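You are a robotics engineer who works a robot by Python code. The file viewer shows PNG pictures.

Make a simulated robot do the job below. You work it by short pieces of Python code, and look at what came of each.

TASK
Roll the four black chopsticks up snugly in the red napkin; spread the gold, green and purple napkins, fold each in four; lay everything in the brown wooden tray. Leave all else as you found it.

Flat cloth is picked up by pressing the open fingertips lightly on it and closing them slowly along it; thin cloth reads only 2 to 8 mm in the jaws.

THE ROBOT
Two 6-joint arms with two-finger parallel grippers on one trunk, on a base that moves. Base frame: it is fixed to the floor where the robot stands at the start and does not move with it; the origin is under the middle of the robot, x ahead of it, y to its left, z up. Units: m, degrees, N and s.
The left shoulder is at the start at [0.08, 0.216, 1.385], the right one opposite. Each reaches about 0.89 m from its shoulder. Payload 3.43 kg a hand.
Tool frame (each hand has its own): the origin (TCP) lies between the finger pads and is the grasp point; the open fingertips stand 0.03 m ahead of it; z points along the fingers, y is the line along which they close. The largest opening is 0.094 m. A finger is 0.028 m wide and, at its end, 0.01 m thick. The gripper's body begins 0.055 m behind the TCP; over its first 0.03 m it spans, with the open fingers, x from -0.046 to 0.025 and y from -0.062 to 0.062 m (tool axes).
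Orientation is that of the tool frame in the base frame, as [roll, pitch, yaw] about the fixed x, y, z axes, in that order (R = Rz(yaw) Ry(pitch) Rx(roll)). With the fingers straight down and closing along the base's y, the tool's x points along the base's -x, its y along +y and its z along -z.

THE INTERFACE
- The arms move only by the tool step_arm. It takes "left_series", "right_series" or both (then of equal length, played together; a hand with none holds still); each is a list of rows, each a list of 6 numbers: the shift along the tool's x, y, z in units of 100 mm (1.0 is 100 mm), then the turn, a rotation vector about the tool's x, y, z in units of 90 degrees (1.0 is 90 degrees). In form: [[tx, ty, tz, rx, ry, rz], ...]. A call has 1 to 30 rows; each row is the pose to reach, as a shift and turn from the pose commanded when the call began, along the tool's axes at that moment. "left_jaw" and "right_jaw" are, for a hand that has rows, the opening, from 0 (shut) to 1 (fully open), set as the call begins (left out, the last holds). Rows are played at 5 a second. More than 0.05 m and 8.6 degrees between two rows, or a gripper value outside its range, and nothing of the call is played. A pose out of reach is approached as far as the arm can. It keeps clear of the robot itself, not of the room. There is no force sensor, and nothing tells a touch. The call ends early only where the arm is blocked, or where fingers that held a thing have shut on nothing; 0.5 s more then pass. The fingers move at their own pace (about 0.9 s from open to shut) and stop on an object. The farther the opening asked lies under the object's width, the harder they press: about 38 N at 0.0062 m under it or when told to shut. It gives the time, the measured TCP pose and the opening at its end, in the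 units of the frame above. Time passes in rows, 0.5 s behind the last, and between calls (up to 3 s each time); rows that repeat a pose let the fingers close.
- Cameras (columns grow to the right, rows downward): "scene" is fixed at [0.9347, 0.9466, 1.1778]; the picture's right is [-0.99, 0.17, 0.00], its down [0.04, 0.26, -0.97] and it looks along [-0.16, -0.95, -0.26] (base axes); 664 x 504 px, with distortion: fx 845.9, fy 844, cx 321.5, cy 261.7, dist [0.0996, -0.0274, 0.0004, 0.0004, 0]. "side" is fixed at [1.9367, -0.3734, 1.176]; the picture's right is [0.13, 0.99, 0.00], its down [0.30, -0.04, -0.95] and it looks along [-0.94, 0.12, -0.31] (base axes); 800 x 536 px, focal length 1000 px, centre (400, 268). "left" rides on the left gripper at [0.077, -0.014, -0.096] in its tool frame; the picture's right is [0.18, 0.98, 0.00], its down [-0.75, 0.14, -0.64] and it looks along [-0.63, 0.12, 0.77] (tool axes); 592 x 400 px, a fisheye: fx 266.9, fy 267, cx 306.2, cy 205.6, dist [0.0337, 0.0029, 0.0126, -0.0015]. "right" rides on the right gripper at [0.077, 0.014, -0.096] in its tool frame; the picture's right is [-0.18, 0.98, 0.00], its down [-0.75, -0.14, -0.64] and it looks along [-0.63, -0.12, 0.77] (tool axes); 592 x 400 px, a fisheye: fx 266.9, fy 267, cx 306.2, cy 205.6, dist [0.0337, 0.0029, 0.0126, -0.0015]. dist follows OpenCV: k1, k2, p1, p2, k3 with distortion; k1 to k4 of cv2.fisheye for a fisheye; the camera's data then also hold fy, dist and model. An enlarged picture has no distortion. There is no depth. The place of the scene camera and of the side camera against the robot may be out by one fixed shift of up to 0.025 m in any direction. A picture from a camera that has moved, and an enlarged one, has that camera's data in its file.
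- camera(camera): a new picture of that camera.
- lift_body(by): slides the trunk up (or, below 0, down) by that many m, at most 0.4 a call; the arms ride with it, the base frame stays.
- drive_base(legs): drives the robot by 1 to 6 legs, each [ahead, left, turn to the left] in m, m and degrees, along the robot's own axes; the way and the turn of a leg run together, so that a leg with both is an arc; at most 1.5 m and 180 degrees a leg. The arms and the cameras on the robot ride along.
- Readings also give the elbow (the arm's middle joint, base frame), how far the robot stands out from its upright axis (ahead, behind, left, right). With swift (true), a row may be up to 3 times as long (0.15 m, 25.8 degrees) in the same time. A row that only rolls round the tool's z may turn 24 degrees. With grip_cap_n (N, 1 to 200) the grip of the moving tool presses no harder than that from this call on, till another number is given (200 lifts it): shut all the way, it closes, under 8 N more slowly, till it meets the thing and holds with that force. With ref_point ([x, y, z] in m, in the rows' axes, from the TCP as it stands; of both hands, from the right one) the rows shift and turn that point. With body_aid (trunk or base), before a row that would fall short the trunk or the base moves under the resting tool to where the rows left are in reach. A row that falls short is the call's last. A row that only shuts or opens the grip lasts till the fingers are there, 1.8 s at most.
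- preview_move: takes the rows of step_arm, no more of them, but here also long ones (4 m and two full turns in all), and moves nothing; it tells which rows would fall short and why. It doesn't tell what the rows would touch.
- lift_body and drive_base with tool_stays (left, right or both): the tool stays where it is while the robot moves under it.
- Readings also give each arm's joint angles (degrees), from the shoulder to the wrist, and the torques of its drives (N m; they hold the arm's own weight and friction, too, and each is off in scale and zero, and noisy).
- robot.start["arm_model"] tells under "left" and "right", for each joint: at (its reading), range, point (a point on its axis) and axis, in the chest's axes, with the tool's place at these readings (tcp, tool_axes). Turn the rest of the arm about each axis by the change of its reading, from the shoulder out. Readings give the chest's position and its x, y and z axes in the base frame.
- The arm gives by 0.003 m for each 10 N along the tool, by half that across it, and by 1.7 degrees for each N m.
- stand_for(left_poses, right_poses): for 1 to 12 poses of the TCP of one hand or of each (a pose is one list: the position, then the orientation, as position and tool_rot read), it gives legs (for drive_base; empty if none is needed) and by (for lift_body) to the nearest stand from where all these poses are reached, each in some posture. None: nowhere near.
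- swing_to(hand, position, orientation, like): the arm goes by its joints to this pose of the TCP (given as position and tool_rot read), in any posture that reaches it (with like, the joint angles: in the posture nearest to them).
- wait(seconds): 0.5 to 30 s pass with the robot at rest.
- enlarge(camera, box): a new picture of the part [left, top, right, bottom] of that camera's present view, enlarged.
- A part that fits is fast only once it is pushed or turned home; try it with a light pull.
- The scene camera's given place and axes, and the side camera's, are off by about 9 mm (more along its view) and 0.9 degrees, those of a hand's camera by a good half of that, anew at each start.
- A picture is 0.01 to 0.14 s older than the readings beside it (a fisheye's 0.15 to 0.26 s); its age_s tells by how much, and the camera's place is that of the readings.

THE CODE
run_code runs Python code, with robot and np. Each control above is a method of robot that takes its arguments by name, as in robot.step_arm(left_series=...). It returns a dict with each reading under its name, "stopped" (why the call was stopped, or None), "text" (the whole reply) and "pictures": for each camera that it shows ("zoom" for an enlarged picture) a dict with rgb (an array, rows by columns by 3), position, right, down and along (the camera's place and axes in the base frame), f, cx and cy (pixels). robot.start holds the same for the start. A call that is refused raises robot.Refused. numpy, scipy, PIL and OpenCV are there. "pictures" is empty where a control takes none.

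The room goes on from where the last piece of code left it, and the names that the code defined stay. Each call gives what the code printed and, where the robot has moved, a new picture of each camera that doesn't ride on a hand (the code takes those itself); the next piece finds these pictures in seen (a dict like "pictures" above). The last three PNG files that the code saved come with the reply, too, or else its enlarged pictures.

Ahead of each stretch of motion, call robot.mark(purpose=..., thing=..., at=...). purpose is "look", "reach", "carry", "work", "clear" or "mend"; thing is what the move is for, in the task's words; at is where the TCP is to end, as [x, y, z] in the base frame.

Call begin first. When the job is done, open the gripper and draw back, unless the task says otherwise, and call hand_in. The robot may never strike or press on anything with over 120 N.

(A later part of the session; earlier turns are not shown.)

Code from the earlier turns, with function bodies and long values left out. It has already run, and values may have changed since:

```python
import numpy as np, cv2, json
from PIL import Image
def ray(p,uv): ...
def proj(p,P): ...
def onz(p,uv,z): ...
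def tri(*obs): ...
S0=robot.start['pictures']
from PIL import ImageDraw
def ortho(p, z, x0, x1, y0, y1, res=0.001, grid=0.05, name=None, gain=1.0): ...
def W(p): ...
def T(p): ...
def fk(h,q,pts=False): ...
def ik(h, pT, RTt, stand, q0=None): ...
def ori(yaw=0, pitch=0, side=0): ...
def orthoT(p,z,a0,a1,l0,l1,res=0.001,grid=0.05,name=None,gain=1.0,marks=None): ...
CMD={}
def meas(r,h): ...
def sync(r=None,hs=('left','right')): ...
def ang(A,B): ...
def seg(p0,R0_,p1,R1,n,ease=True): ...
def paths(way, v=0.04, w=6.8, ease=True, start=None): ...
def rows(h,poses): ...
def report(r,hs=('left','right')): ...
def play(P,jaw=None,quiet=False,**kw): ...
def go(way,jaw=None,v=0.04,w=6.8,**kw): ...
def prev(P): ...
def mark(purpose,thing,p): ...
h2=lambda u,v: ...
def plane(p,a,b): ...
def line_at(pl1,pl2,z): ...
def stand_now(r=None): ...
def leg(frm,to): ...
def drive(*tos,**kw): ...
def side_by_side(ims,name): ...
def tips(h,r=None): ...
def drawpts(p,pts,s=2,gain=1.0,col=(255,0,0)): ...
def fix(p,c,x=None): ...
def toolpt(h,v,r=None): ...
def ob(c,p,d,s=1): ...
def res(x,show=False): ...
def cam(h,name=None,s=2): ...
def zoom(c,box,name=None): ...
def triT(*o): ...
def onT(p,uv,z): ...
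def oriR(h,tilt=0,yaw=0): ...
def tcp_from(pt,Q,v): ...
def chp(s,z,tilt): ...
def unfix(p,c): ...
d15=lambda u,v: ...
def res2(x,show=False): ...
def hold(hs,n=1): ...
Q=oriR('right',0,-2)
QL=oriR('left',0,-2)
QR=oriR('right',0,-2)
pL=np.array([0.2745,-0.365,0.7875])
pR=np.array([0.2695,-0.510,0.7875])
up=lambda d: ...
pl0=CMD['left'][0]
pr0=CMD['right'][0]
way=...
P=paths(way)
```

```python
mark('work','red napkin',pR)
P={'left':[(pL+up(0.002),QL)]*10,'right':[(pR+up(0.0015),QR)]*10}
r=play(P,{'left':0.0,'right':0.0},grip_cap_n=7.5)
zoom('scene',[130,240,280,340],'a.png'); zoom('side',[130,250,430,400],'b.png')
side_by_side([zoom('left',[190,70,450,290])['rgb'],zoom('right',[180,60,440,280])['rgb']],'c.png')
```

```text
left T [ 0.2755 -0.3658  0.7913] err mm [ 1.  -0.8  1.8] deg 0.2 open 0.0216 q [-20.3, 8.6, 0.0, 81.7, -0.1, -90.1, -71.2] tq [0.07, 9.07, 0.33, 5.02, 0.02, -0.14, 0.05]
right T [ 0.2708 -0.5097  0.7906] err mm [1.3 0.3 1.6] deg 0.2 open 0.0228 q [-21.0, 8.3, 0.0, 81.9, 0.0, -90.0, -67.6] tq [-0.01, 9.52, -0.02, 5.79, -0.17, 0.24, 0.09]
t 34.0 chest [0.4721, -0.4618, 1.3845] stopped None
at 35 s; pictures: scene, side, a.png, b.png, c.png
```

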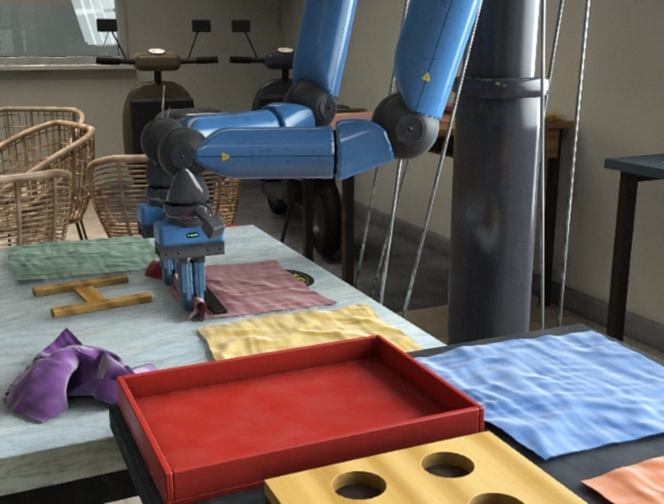

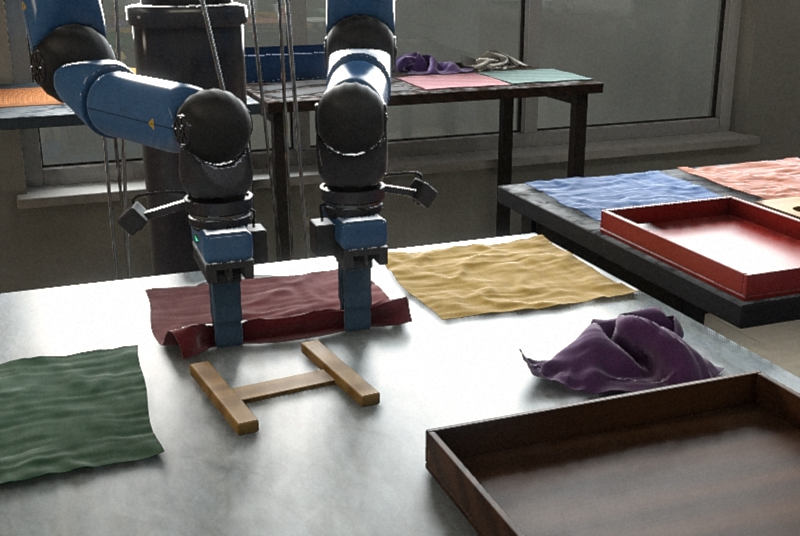

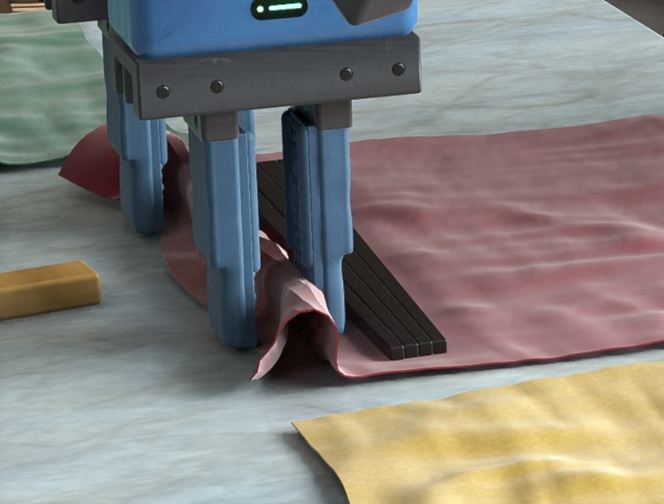

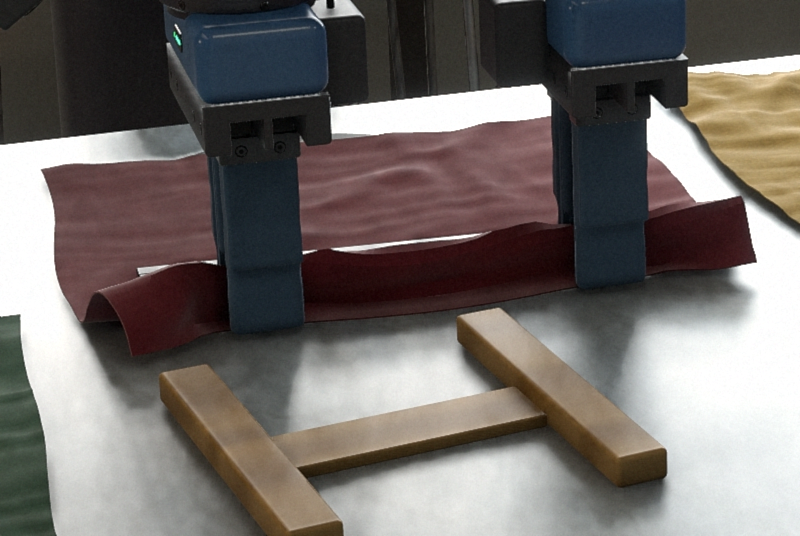

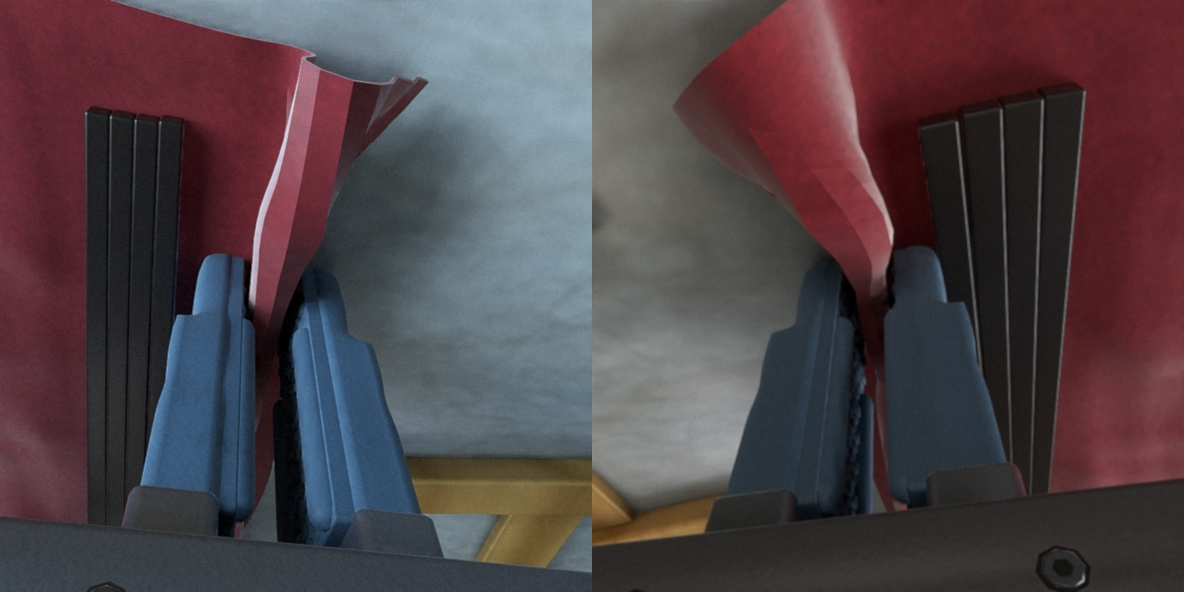

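```python
zoom('scene',[260,250,340,305],'a.png'); zoom('side',[130,250,300,320],'b.png')
rr=robot.camera(camera='right'); print(rr.keys()); print({k:rr[k] for k in rr if 'open' in k})
cam('right','c.png')
```

```text
dict_keys(['stopped', 'text', 'taken', 'pictures'])
{}
at 35 s; pictures: a.png, b.png, c.png
```

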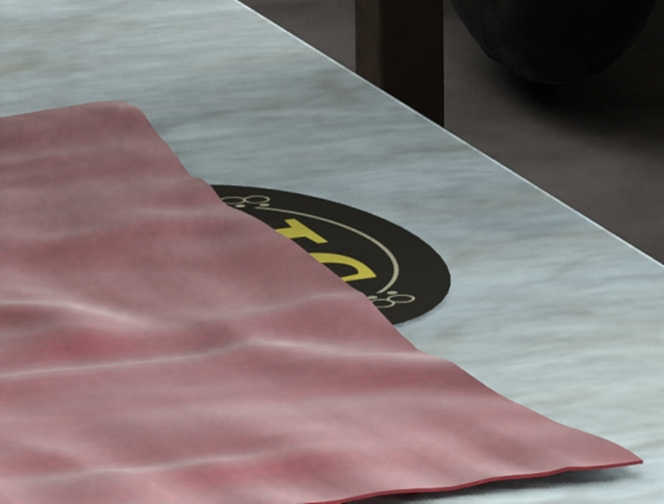

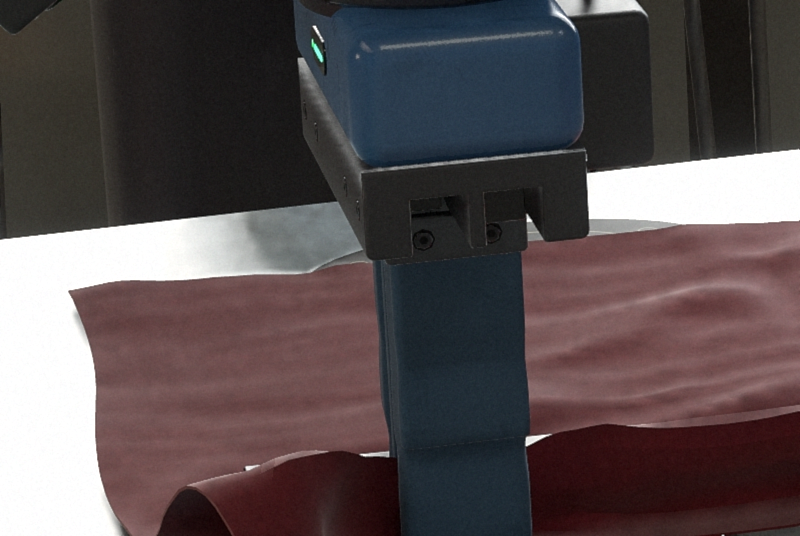

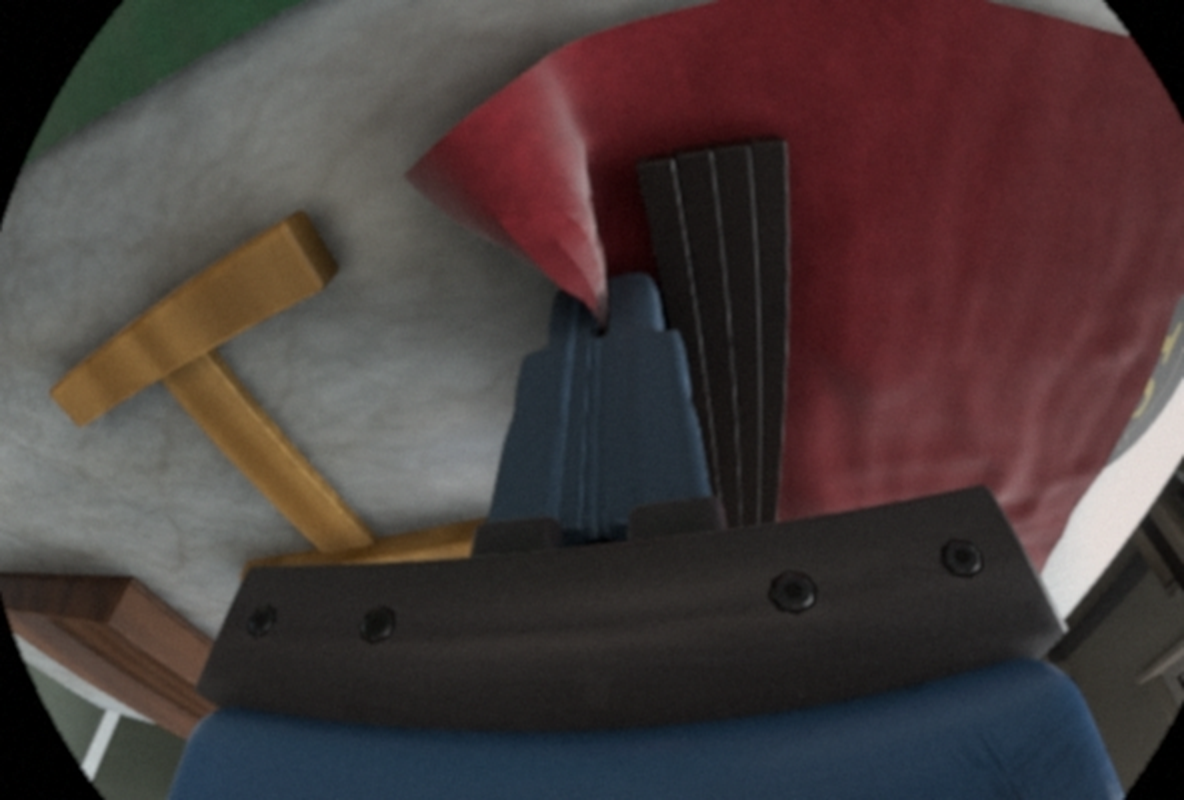

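```python
LH={'left':-0.365,'right':-0.510}; LC=-0.4375; YAW=-2.0
def rp(h,a,z,tilt,y=0.0,n=1,l=None,yaw=None,d=0.03):
    # pose whose point (0, y toward the far finger, d) stands at a (given for the middle of the roll), z
    yaw=YAW if yaw is None else yaw; l=LH[h] if l is None else l
    Q=oriR(h,tilt,yaw); aa=a-(l-LC)*np.tan(np.radians(yaw))
    return (tcp_from((aa,l,z),Q,(0,y*(1 if h=='left' else -1),d)),Q,n)
def both(*wps): return {h:[rp(h,*w) for w in wps] for h in('left','right')}
def views(n='a.png',sc=(130,230,330,345),sd=(130,240,430,400)):
    a=zoom('scene',sc); b=zoom('side',sd); side_by_side([a['rgb'],b['rgb']],n); return a,b
def hviews(n='b.png',bl=(150,0,470,290),br=(160,0,480,280)):
    a=zoom('left',bl); b=zoom('right',br); side_by_side([a['rgb'],b['rgb']],n); return a,b
way=both((0.272,0.770,5,0,1),(0.268,0.778,18,0,2),(0.254,0.782,55,0,6))
P=paths(way); prev(P)
mark('work','red napkin',way['right'][-1][0])
r=play(P,grip_cap_n=15)
views(); hviews();
```

```text
every row is in reach
left T [ 0.2324 -0.3644  0.7991] err mm [ 0.4 -0.2 -0.1] deg 0.1 open 0.002 q [-38.3, -18.5, 0.0, 94.5, -50.9, -39.2, -23.1] tq [1.03, 3.73, 0.29, 7.05, -0.55, 0.43, 0.0]
right T [ 0.2276 -0.5091  0.7991] err mm [ 0.7  0.  -0.1] deg 0.4 open 0.002 q [-41.4, -17.6, 0.0, 94.0, -52.7, -44.0, -18.4] tq [0.99, 2.96, 0.2, 7.84, -0.77, 0.35, 0.04]
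t 37.4 chest [0.4727, -0.4616, 1.3845] stopped None
at 38 s; pictures: scene, side, a.png, b.png
```

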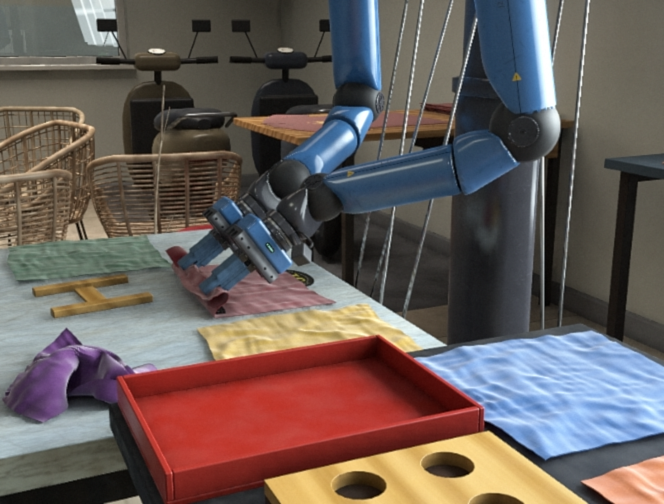

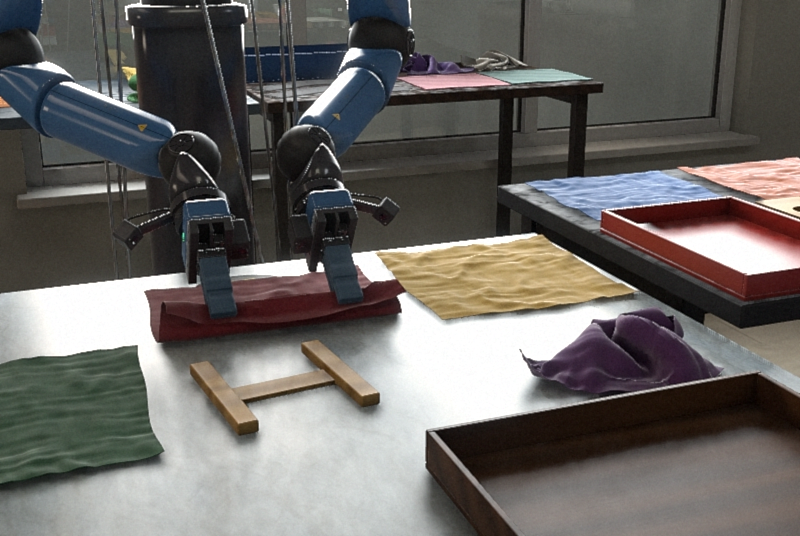

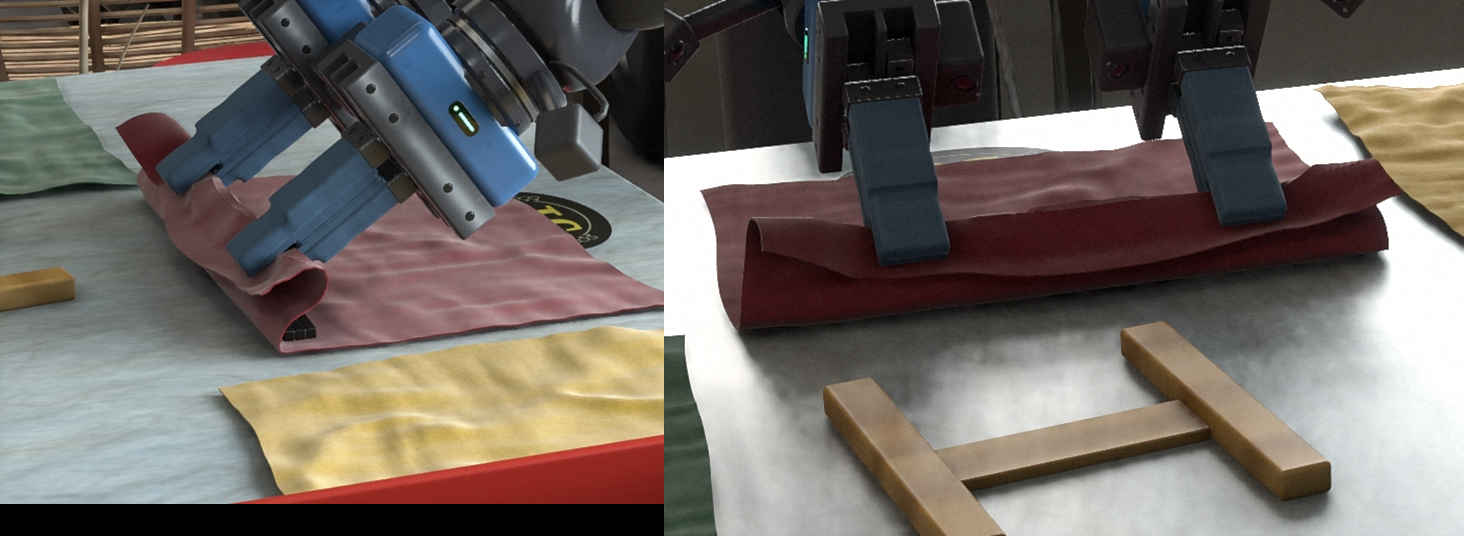

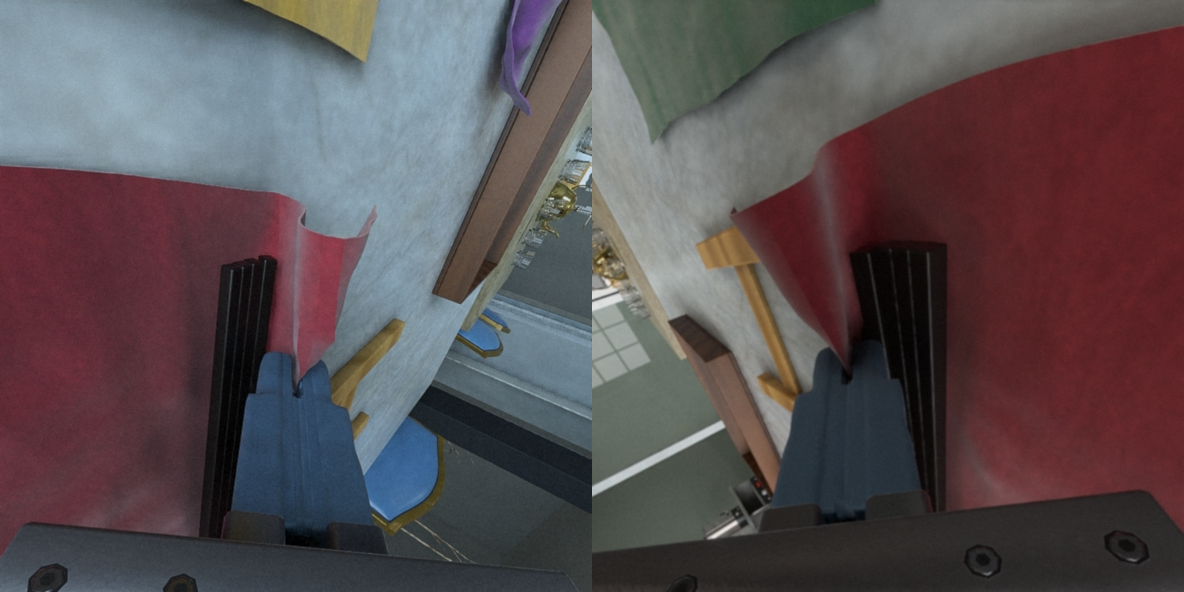

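```python
def profile(p,l,a0,a1,z0=0.75,z1=0.83,res=0.00015,name=None,gain=1.2):
    # the plane l=const as seen by p; the robot is on the right
    xs=np.arange(a1,a0,-res); zs=np.arange(z1,z0,-res)
    Z,X=np.meshgrid(zs,xs,indexing='ij')
    uv=proj(p,W(np.stack([X.ravel(),np.full(X.size,l),Z.ravel()],1))).astype(np.float32)
    im=cv2.remap(p['rgb'],uv[:,0].reshape(X.shape),uv[:,1].reshape(X.shape),cv2.INTER_CUBIC)
    I=Image.fromarray(np.clip(im*gain,0,255).astype(np.uint8)); d=ImageDraw.Draw(I,'RGBA')
    for x in np.arange(np.ceil(a0/0.01)*0.01,a1,0.01):
        u=(a1-x)/res; d.line([(u,0),(u,I.height)],fill=(0,255,255,50)); d.text((u+1,2),'%.2f'%x,fill=(255,255,0,255))
    for z in np.arange(np.ceil(z0/0.01)*0.01,z1,0.01):
        v=(z1-z)/res; d.line([(0,v),(I.width,v)],fill=(0,255,255,50)); d.text((2,v),'%.2f'%z,fill=(255,255,0,255))
    if name: I.save(name)
    return I
def boxof(c,pts,m=6):
    uv=proj(fix(S0[c],c),W(pts)); H,Wd=S0[c]['rgb'].shape[:2]
    return [max(0,float(uv[:,0].min()-m)),max(0,float(uv[:,1].min()-m)),min(Wd,float(uv[:,0].max()+m)),min(H,float(uv[:,1].max()+m))]
def prof(a,name='a.png',l=-0.295,w=0.08):
    p=zoom('scene',boxof('scene',[(a-w,l,0.75),(a+w,l,0.83),(a-w,l,0.83),(a+w,l,0.75)],2)); return profile(p,l,a-w,a+w,name=name)
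prof(0.24)
zoom('side',[135,270,245,350],'b.png')
```

```text
at 38 s; pictures: a.png, b.png
```

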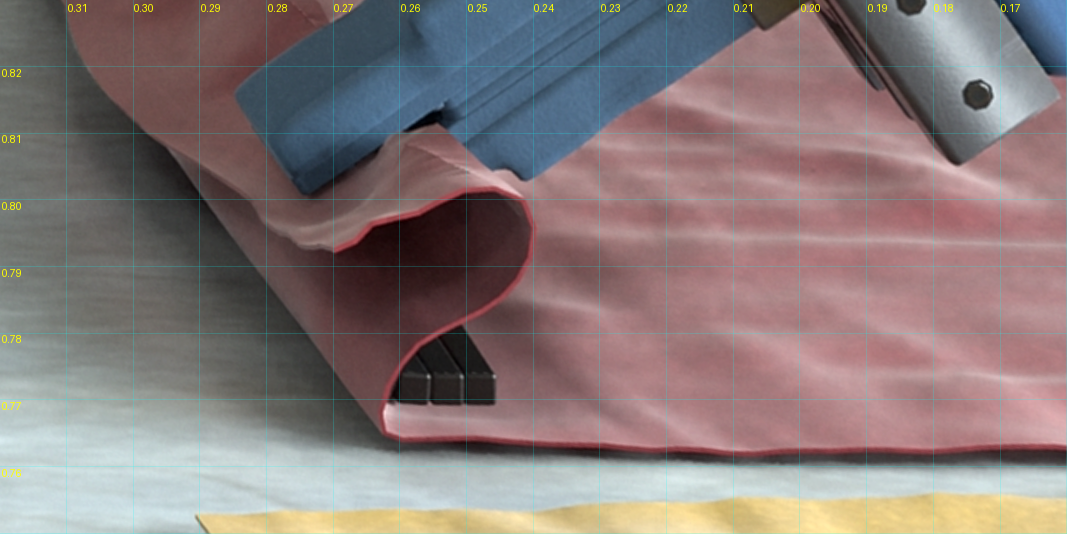

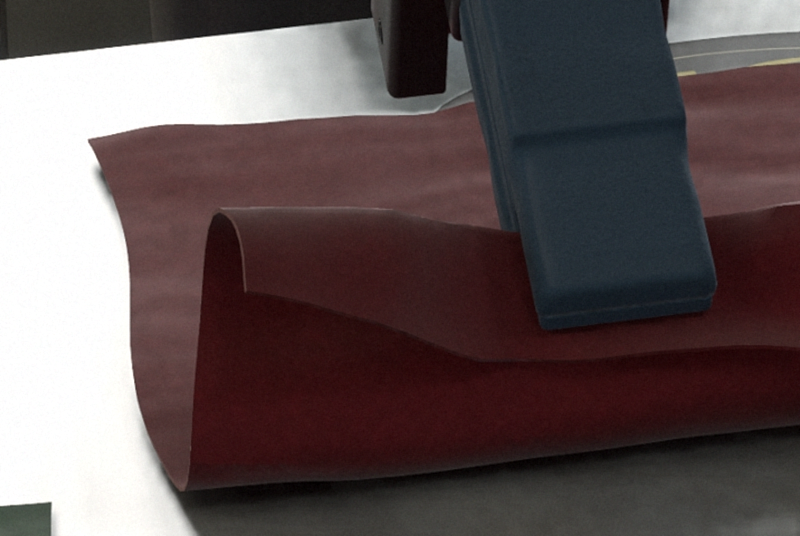

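```python
way=both((0.239,0.781,57,0,3))
mark('work','red napkin',way['right'][-1][0])
r=play(paths(way))
prof(0.24,'c.png')
w=[rp('right',0.239,0.781,57,-0.007,3),rp('right',0.213,0.790,52,-0.007,3)]
mark('clear','red napkin',w[-1][0])
r=play(paths({'right':w}),{'right':0.016},grip_cap_n=15)
views(); hviews();
```

```text
left T [ 0.2168 -0.3644  0.7973] err mm [ 0.4 -0.2 -0. ] deg 0.1 open 0.002 q [-41.8, -20.3, 0.0, 94.3, -57.4, -40.1, -15.1] tq [1.03, 2.48, 0.24, 6.74, -0.68, 0.26, 0.02]
right T [ 0.2121 -0.5092  0.7973] err mm [ 0.7 -0.1 -0. ] deg 0.3 open 0.002 q [-45.1, -19.3, 0.0, 93.8, -58.3, -45.4, -11.5] tq [0.34, 1.53, 0.07, 7.15, -0.82, 0.11, 0.03]
t 38.7 chest [0.4731, -0.4616, 1.3845] stopped None
right T [ 0.1919 -0.509   0.8135] err mm [ 0.7  0.3 -0.5] deg 0.3 open 0.016 q [-46.9, -21.9, 0.0, 101.5, -48.8, -51.1, -19.7] tq [0.64, 1.58, 0.28, 7.52, -0.8, 0.48, 0.01]
t 40.6 chest [0.4729, -0.4617, 1.3845] stopped None
at 41 s; pictures: scene, side, c.png, a.png, b.png
```

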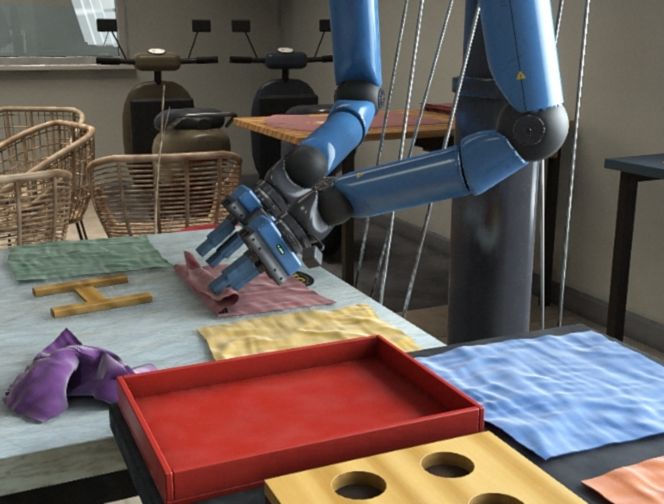

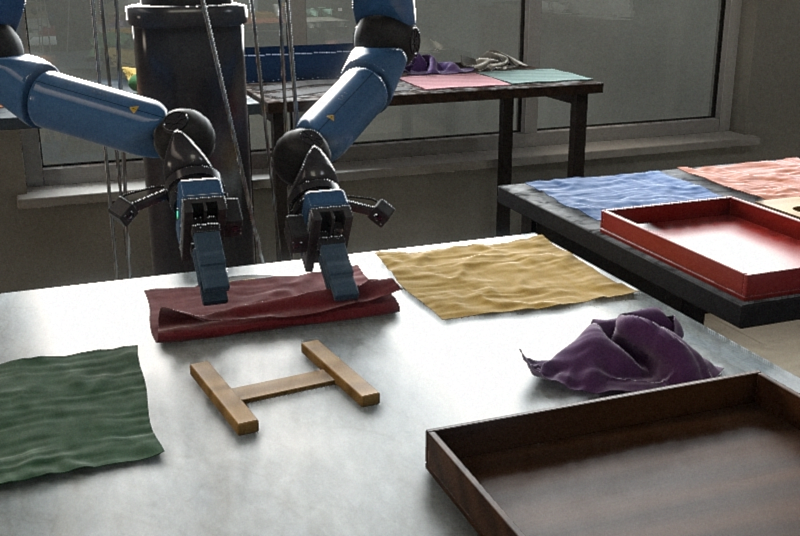

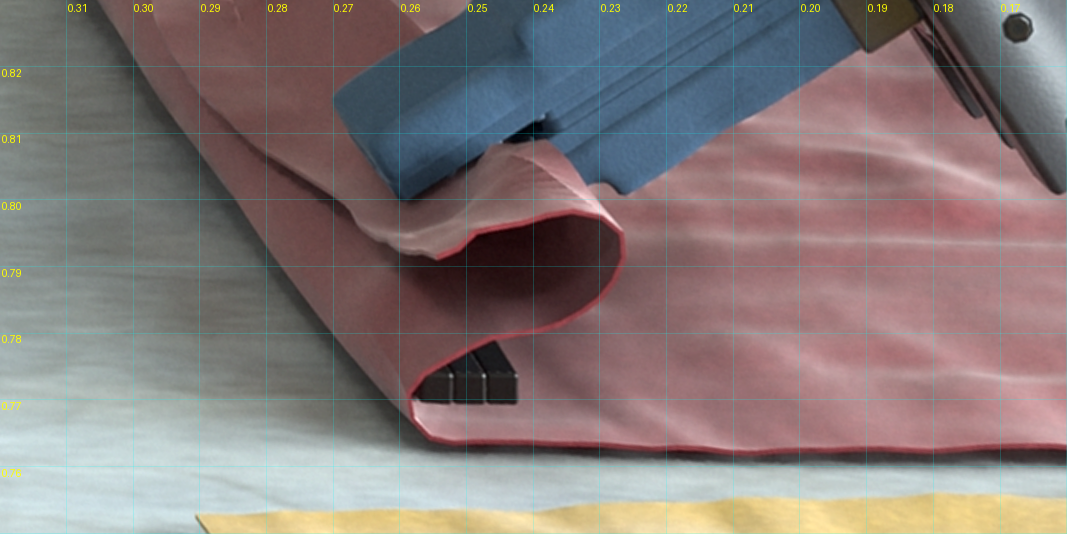

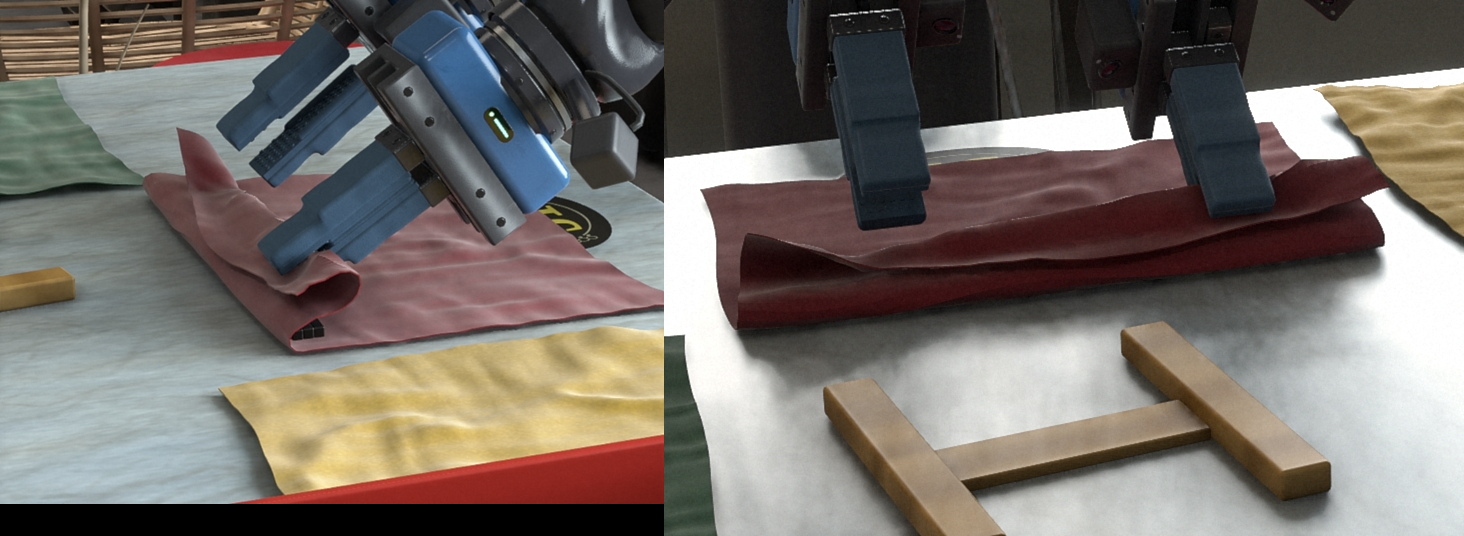

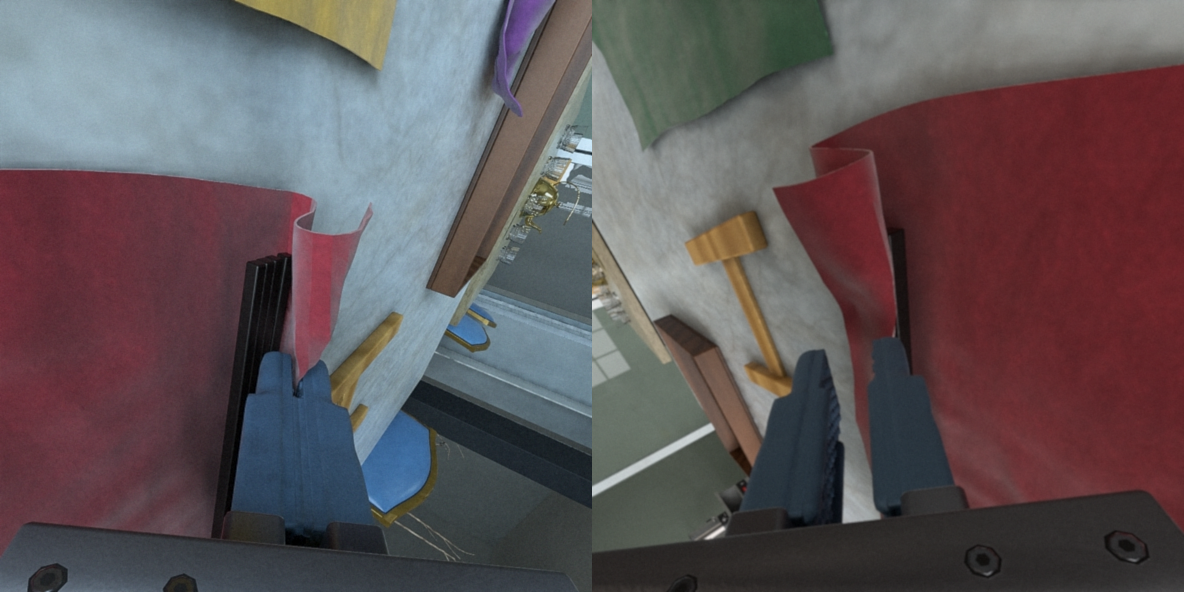

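```python
a_,b_=hviews('b.png')
print('thin front top',onT(a_,[(247,263)],0.7665),'thick front',onT(b_,[(311,230)],0.7685))
sc_,sd_=views('a.png')
print('apex side R,L',onT(sd_,[(738-664,326),(1383-664,243),(1060-664,293)],0.763))
print('tail',onT(sd_,[(701-664,189),(1272-664,122)],0.761), onT(sc_,[(290,350)],0.763))
st=stand_now(); print(st)
LH={'left':-0.383,'right':-0.497}
for aa in (0.24,0.20,0.16,0.12):
    for h in('left','right'):
        o=[]
        for th in(-40,-30,0,60):
            p,Q,_=rp(h,aa,0.785,th); q,e,el=ik(h,p,Q,st,q0=np.array([-25,10,80,0,-90,-65.])); o.append((th,q.round(0).tolist(),round(e,1)))
        print(aa,h,o)
```

```text
thin front top [[ 0.2263 -0.3195  0.7665]] thick front [[ 0.2089 -0.5547  0.7685]]
apex side R,L [[ 0.2468 -0.5809  0.763 ]
 [ 0.253  -0.3027  0.763 ]
 [ 0.2592 -0.45    0.763 ]]
tail [[ 0.0636 -0.5718  0.761 ]
 [ 0.065  -0.2899  0.761 ]] [[ 0.2558 -0.3017  0.763 ]]
(np.float64(-0.18434855527310146), np.float64(-0.4381046224005406), -0.5, 1.3845)
0.24 left [(-40, [-18.0, 35.0, 36.0, 11.0, -109.0, -74.0], 0.0), (-30, [-19.0, 24.0, 58.0, 9.0, -111.0, -71.0], 0.0), (0, [-24.0, 4.0, 92.0, -0.0, -96.0, -67.0], 0.0), (60, [-47.0, -19.0, 92.0, -64.0, -43.0, -7.0], 0.0)]
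0.24 right [(-40, [-18.0, 33.0, 38.0, 13.0, -109.0, -71.0], 0.0), (-30, [-19.0, 23.0, 59.0, 11.0, -111.0, -68.0], 0.0), (0, [-25.0, 3.0, 92.0, 0.0, -96.0, -63.0], 0.0), (60, [-50.0, -18.0, 91.0, -64.0, -49.0, -4.0], 0.0)]
0.2 left [(-40, [-19.0, 25.0, 52.0, 13.0, -115.0, -71.0], 2.4), (-30, [-21.0, 17.0, 69.0, 10.0, -114.0, -69.0], 0.0), (0, [-27.0, -2.0, 98.0, 0.0, -96.0, -64.0], 0.0), (60, [-56.0, -23.0, 95.0, -66.0, -51.0, -0.0], 0.0)]
0.2 right [(-40, [-19.0, 24.0, 54.0, 14.0, -115.0, -68.0], 2.4), (-30, [-20.0, 16.0, 70.0, 12.0, -114.0, -66.0], 0.0), (0, [-28.0, -2.0, 99.0, 0.0, -96.0, -61.0], 0.0), (60, [-59.0, -22.0, 94.0, -65.0, -56.0, 2.0], 0.0)]
0.16 left [(-40, [-21.0, 17.0, 62.0, 14.0, -115.0, -68.0], 17.3), (-30, [-23.0, 10.0, 78.0, 12.0, -115.0, -66.0], 5.1), (0, [-31.0, -7.0, 104.0, 0.0, -97.0, -61.0], 0.0), (60, [-68.0, -26.0, 96.0, -66.0, -60.0, 6.0], 0.0)]
0.16 right [(-40, [-21.0, 16.0, 64.0, 16.0, -115.0, -65.0], 16.3), (-30, [-22.0, 9.0, 79.0, 13.0, -115.0, -63.0], 3.6), (0, [-31.0, -8.0, 104.0, 0.0, -97.0, -57.0], 0.0), (60, [-70.0, -24.0, 95.0, -65.0, -65.0, 8.0], 0.0)]
0.12 left [(-40, [-23.0, 9.0, 73.0, 16.0, -115.0, -65.0], 25.6), (-30, [-25.0, 3.0, 86.0, 13.0, -115.0, -63.0], 8.8), (0, [-35.0, -13.0, 109.0, 0.0, -96.0, -57.0], 0.0), (60, [-82.0, -27.0, 97.0, -64.0, -72.0, 13.0], 0.0)]
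0.12 right [(-40, [-23.0, 8.0, 75.0, 18.0, -115.0, -62.0], 23.7), (-30, [-25.0, 3.0, 87.0, 14.0, -115.0, -60.0], 6.9), (0, [-36.0, -13.0, 109.0, 0.0, -96.0, -53.0], 0.0), (60, [-83.0, -25.0, 96.0, -63.0, -76.0, 14.0], 0.0)]
at 41 s; pictures: b.png, a.png
```

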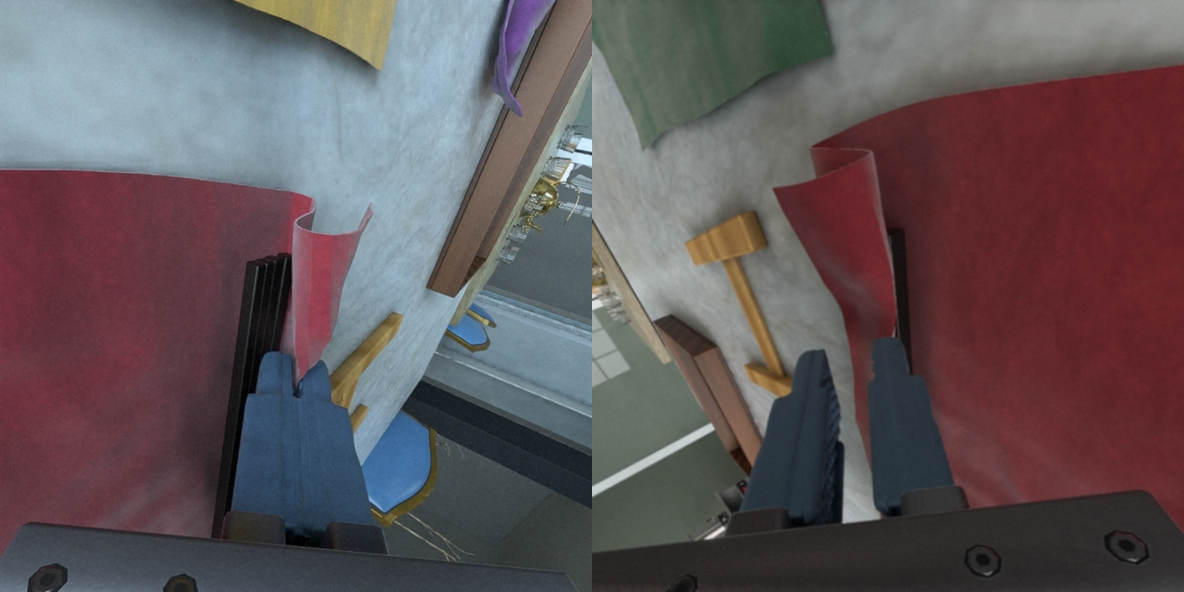

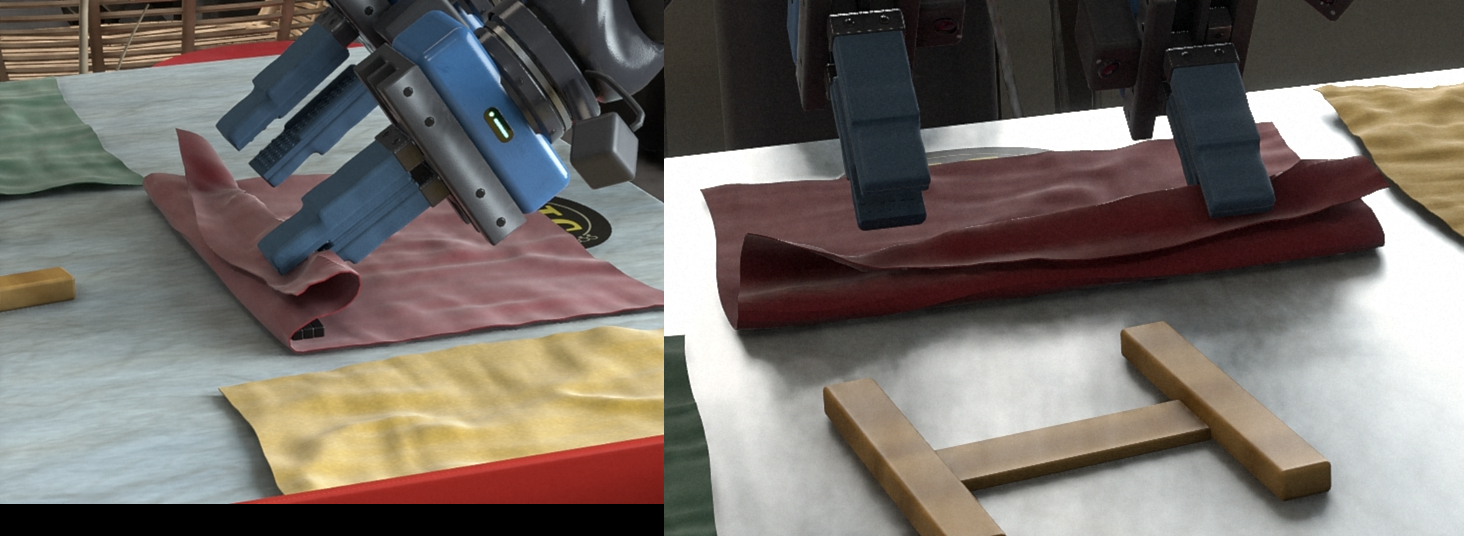

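```python
YAW=-2.5
w=[rp('right',0.214,0.812,38,0,2),rp('right',0.231,0.806,4,0,5),rp('right',0.2315,0.775,0,0,2),rp('right',0.2315,0.7625,0,0,2)]
P=paths({'right':w}); prev(P)
mark('reach','red napkin with the chopsticks',w[-1][0])
r=play(P,{'right':0.058})
views(); hviews();
```

```text
every row is in reach
right T [ 0.2301 -0.4975  0.7916] err mm [ 1.2 -0.5 -0.9] deg 0.2 open 0.0576 q [-24.9, 2.9, 0.0, 88.8, 0.2, -91.6, -63.2] tq [-0.04, 9.72, 0.03, 7.58, -0.13, 0.07, 0.06]
t 43.5 chest [0.4729, -0.4617, 1.3845] stopped None
at 44 s; pictures: scene, side, a.png, b.png
```

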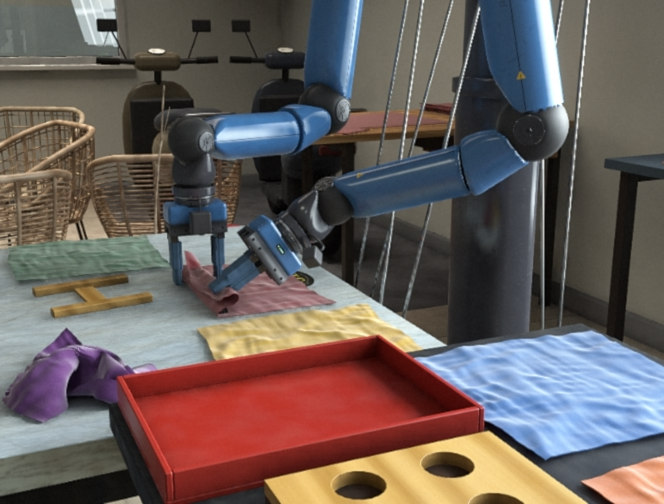

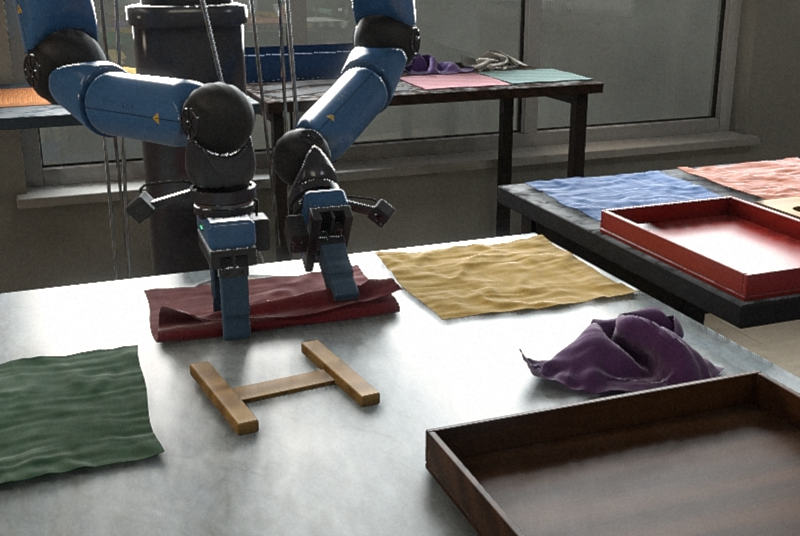

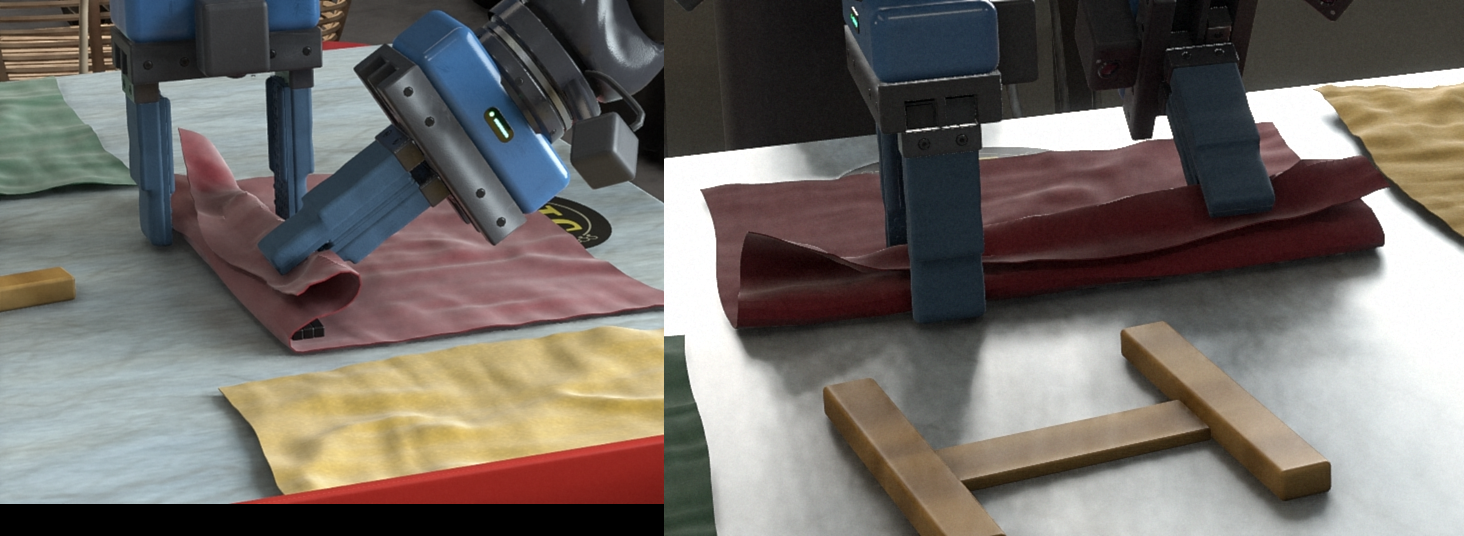

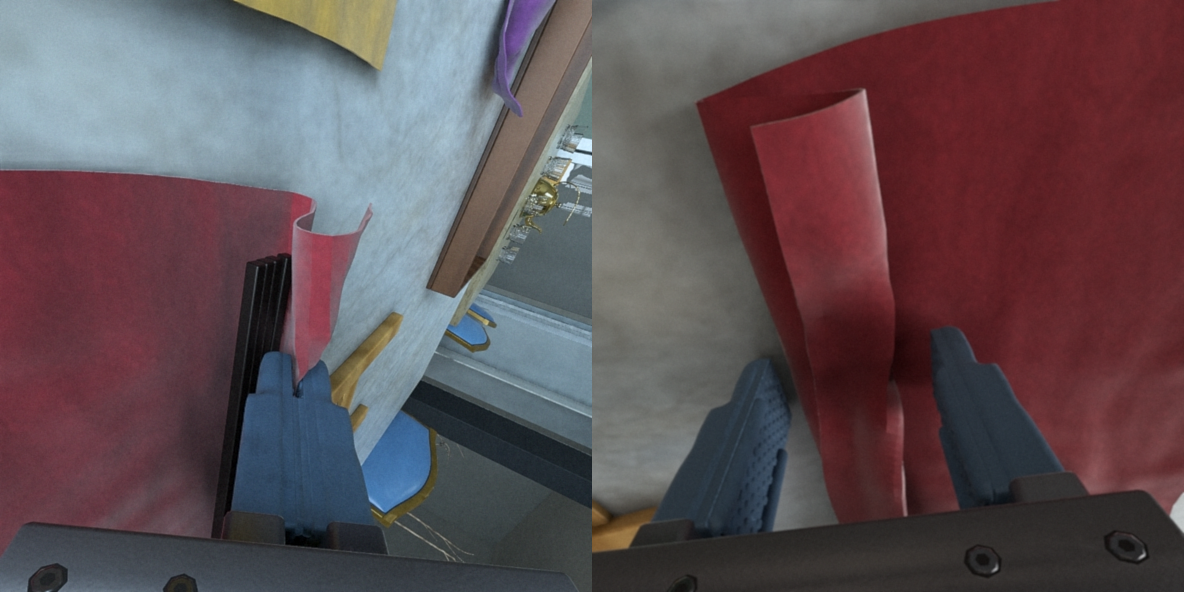

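```python
p=rp('right',0.2305,0.7630,0)
r=play({'right':[p[:2]]*8},{'right':0.0},grip_cap_n=7.5)
hviews('b.png')
```

```text
right T [ 0.2291 -0.4972  0.7929] err mm [ 1.2 -0.2 -0.1] deg 0.2 open 0.0304 q [-25.0, 2.7, 0.0, 89.2, 0.1, -91.9, -63.1] tq [0.64, 9.28, 0.04, 6.67, -0.1, 0.12, -0.01]
t 45.6 chest [0.473, -0.4616, 1.3845] stopped None
at 46 s; pictures: scene, side, b.png
```

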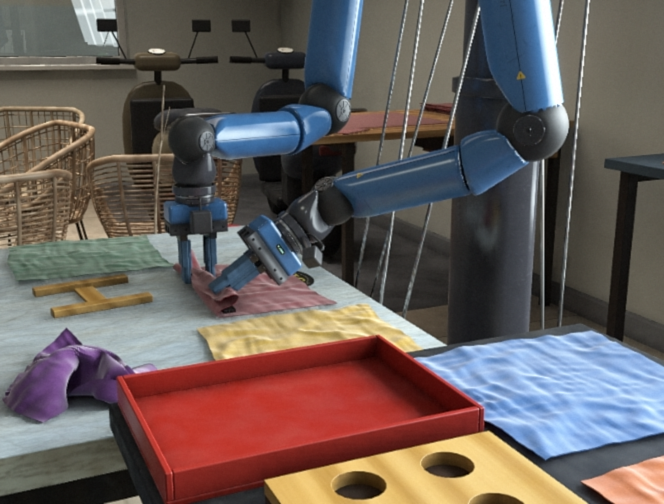

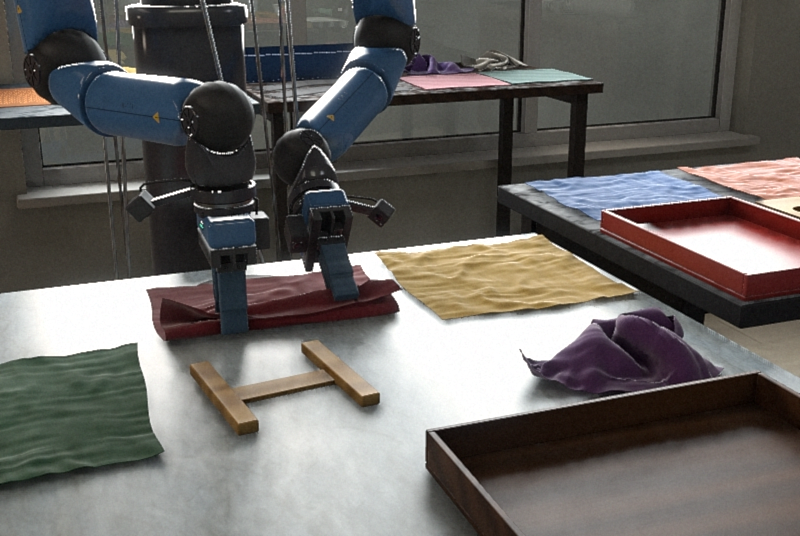

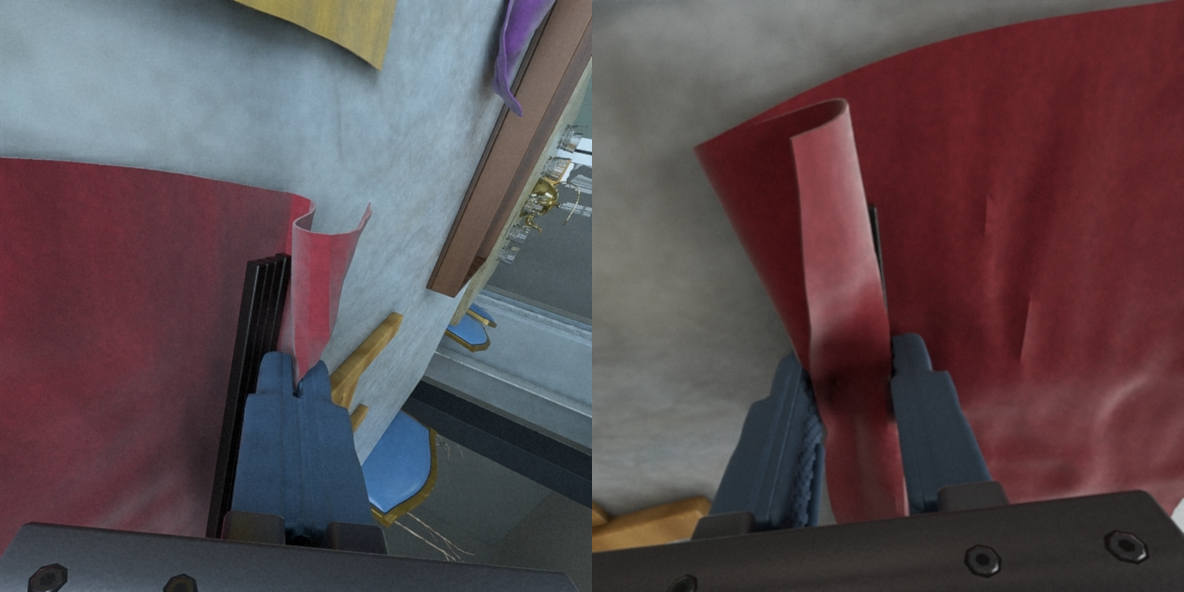

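```python
AC=0.2305
w=[rp('left',0.239,0.781,57,-0.007,3,l=-0.365),rp('left',0.215,0.789,54,-0.007,2,l=-0.365),rp('left',0.205,0.812,42,0,2,l=-0.368)]
mark('clear','red napkin',w[-1][0])
r=play(paths({'left':w}),{'left':0.016},grip_cap_n=15)
prof(0.235,'c.png')
views(); hviews();
```

```text
left T [ 0.1888 -0.3667  0.8336] err mm [ 0.9  0.4 -0.7] deg 0.2 open 0.016 q [-40.8, -22.6, 0.0, 110.3, -29.9, -56.6, -41.4] tq [0.14, 3.17, 0.27, 7.79, -0.45, 0.48, -0.01]
t 48.0 chest [0.473, -0.4618, 1.3845] stopped None
at 50 s; pictures: scene, side, c.png, a.png, b.png
```

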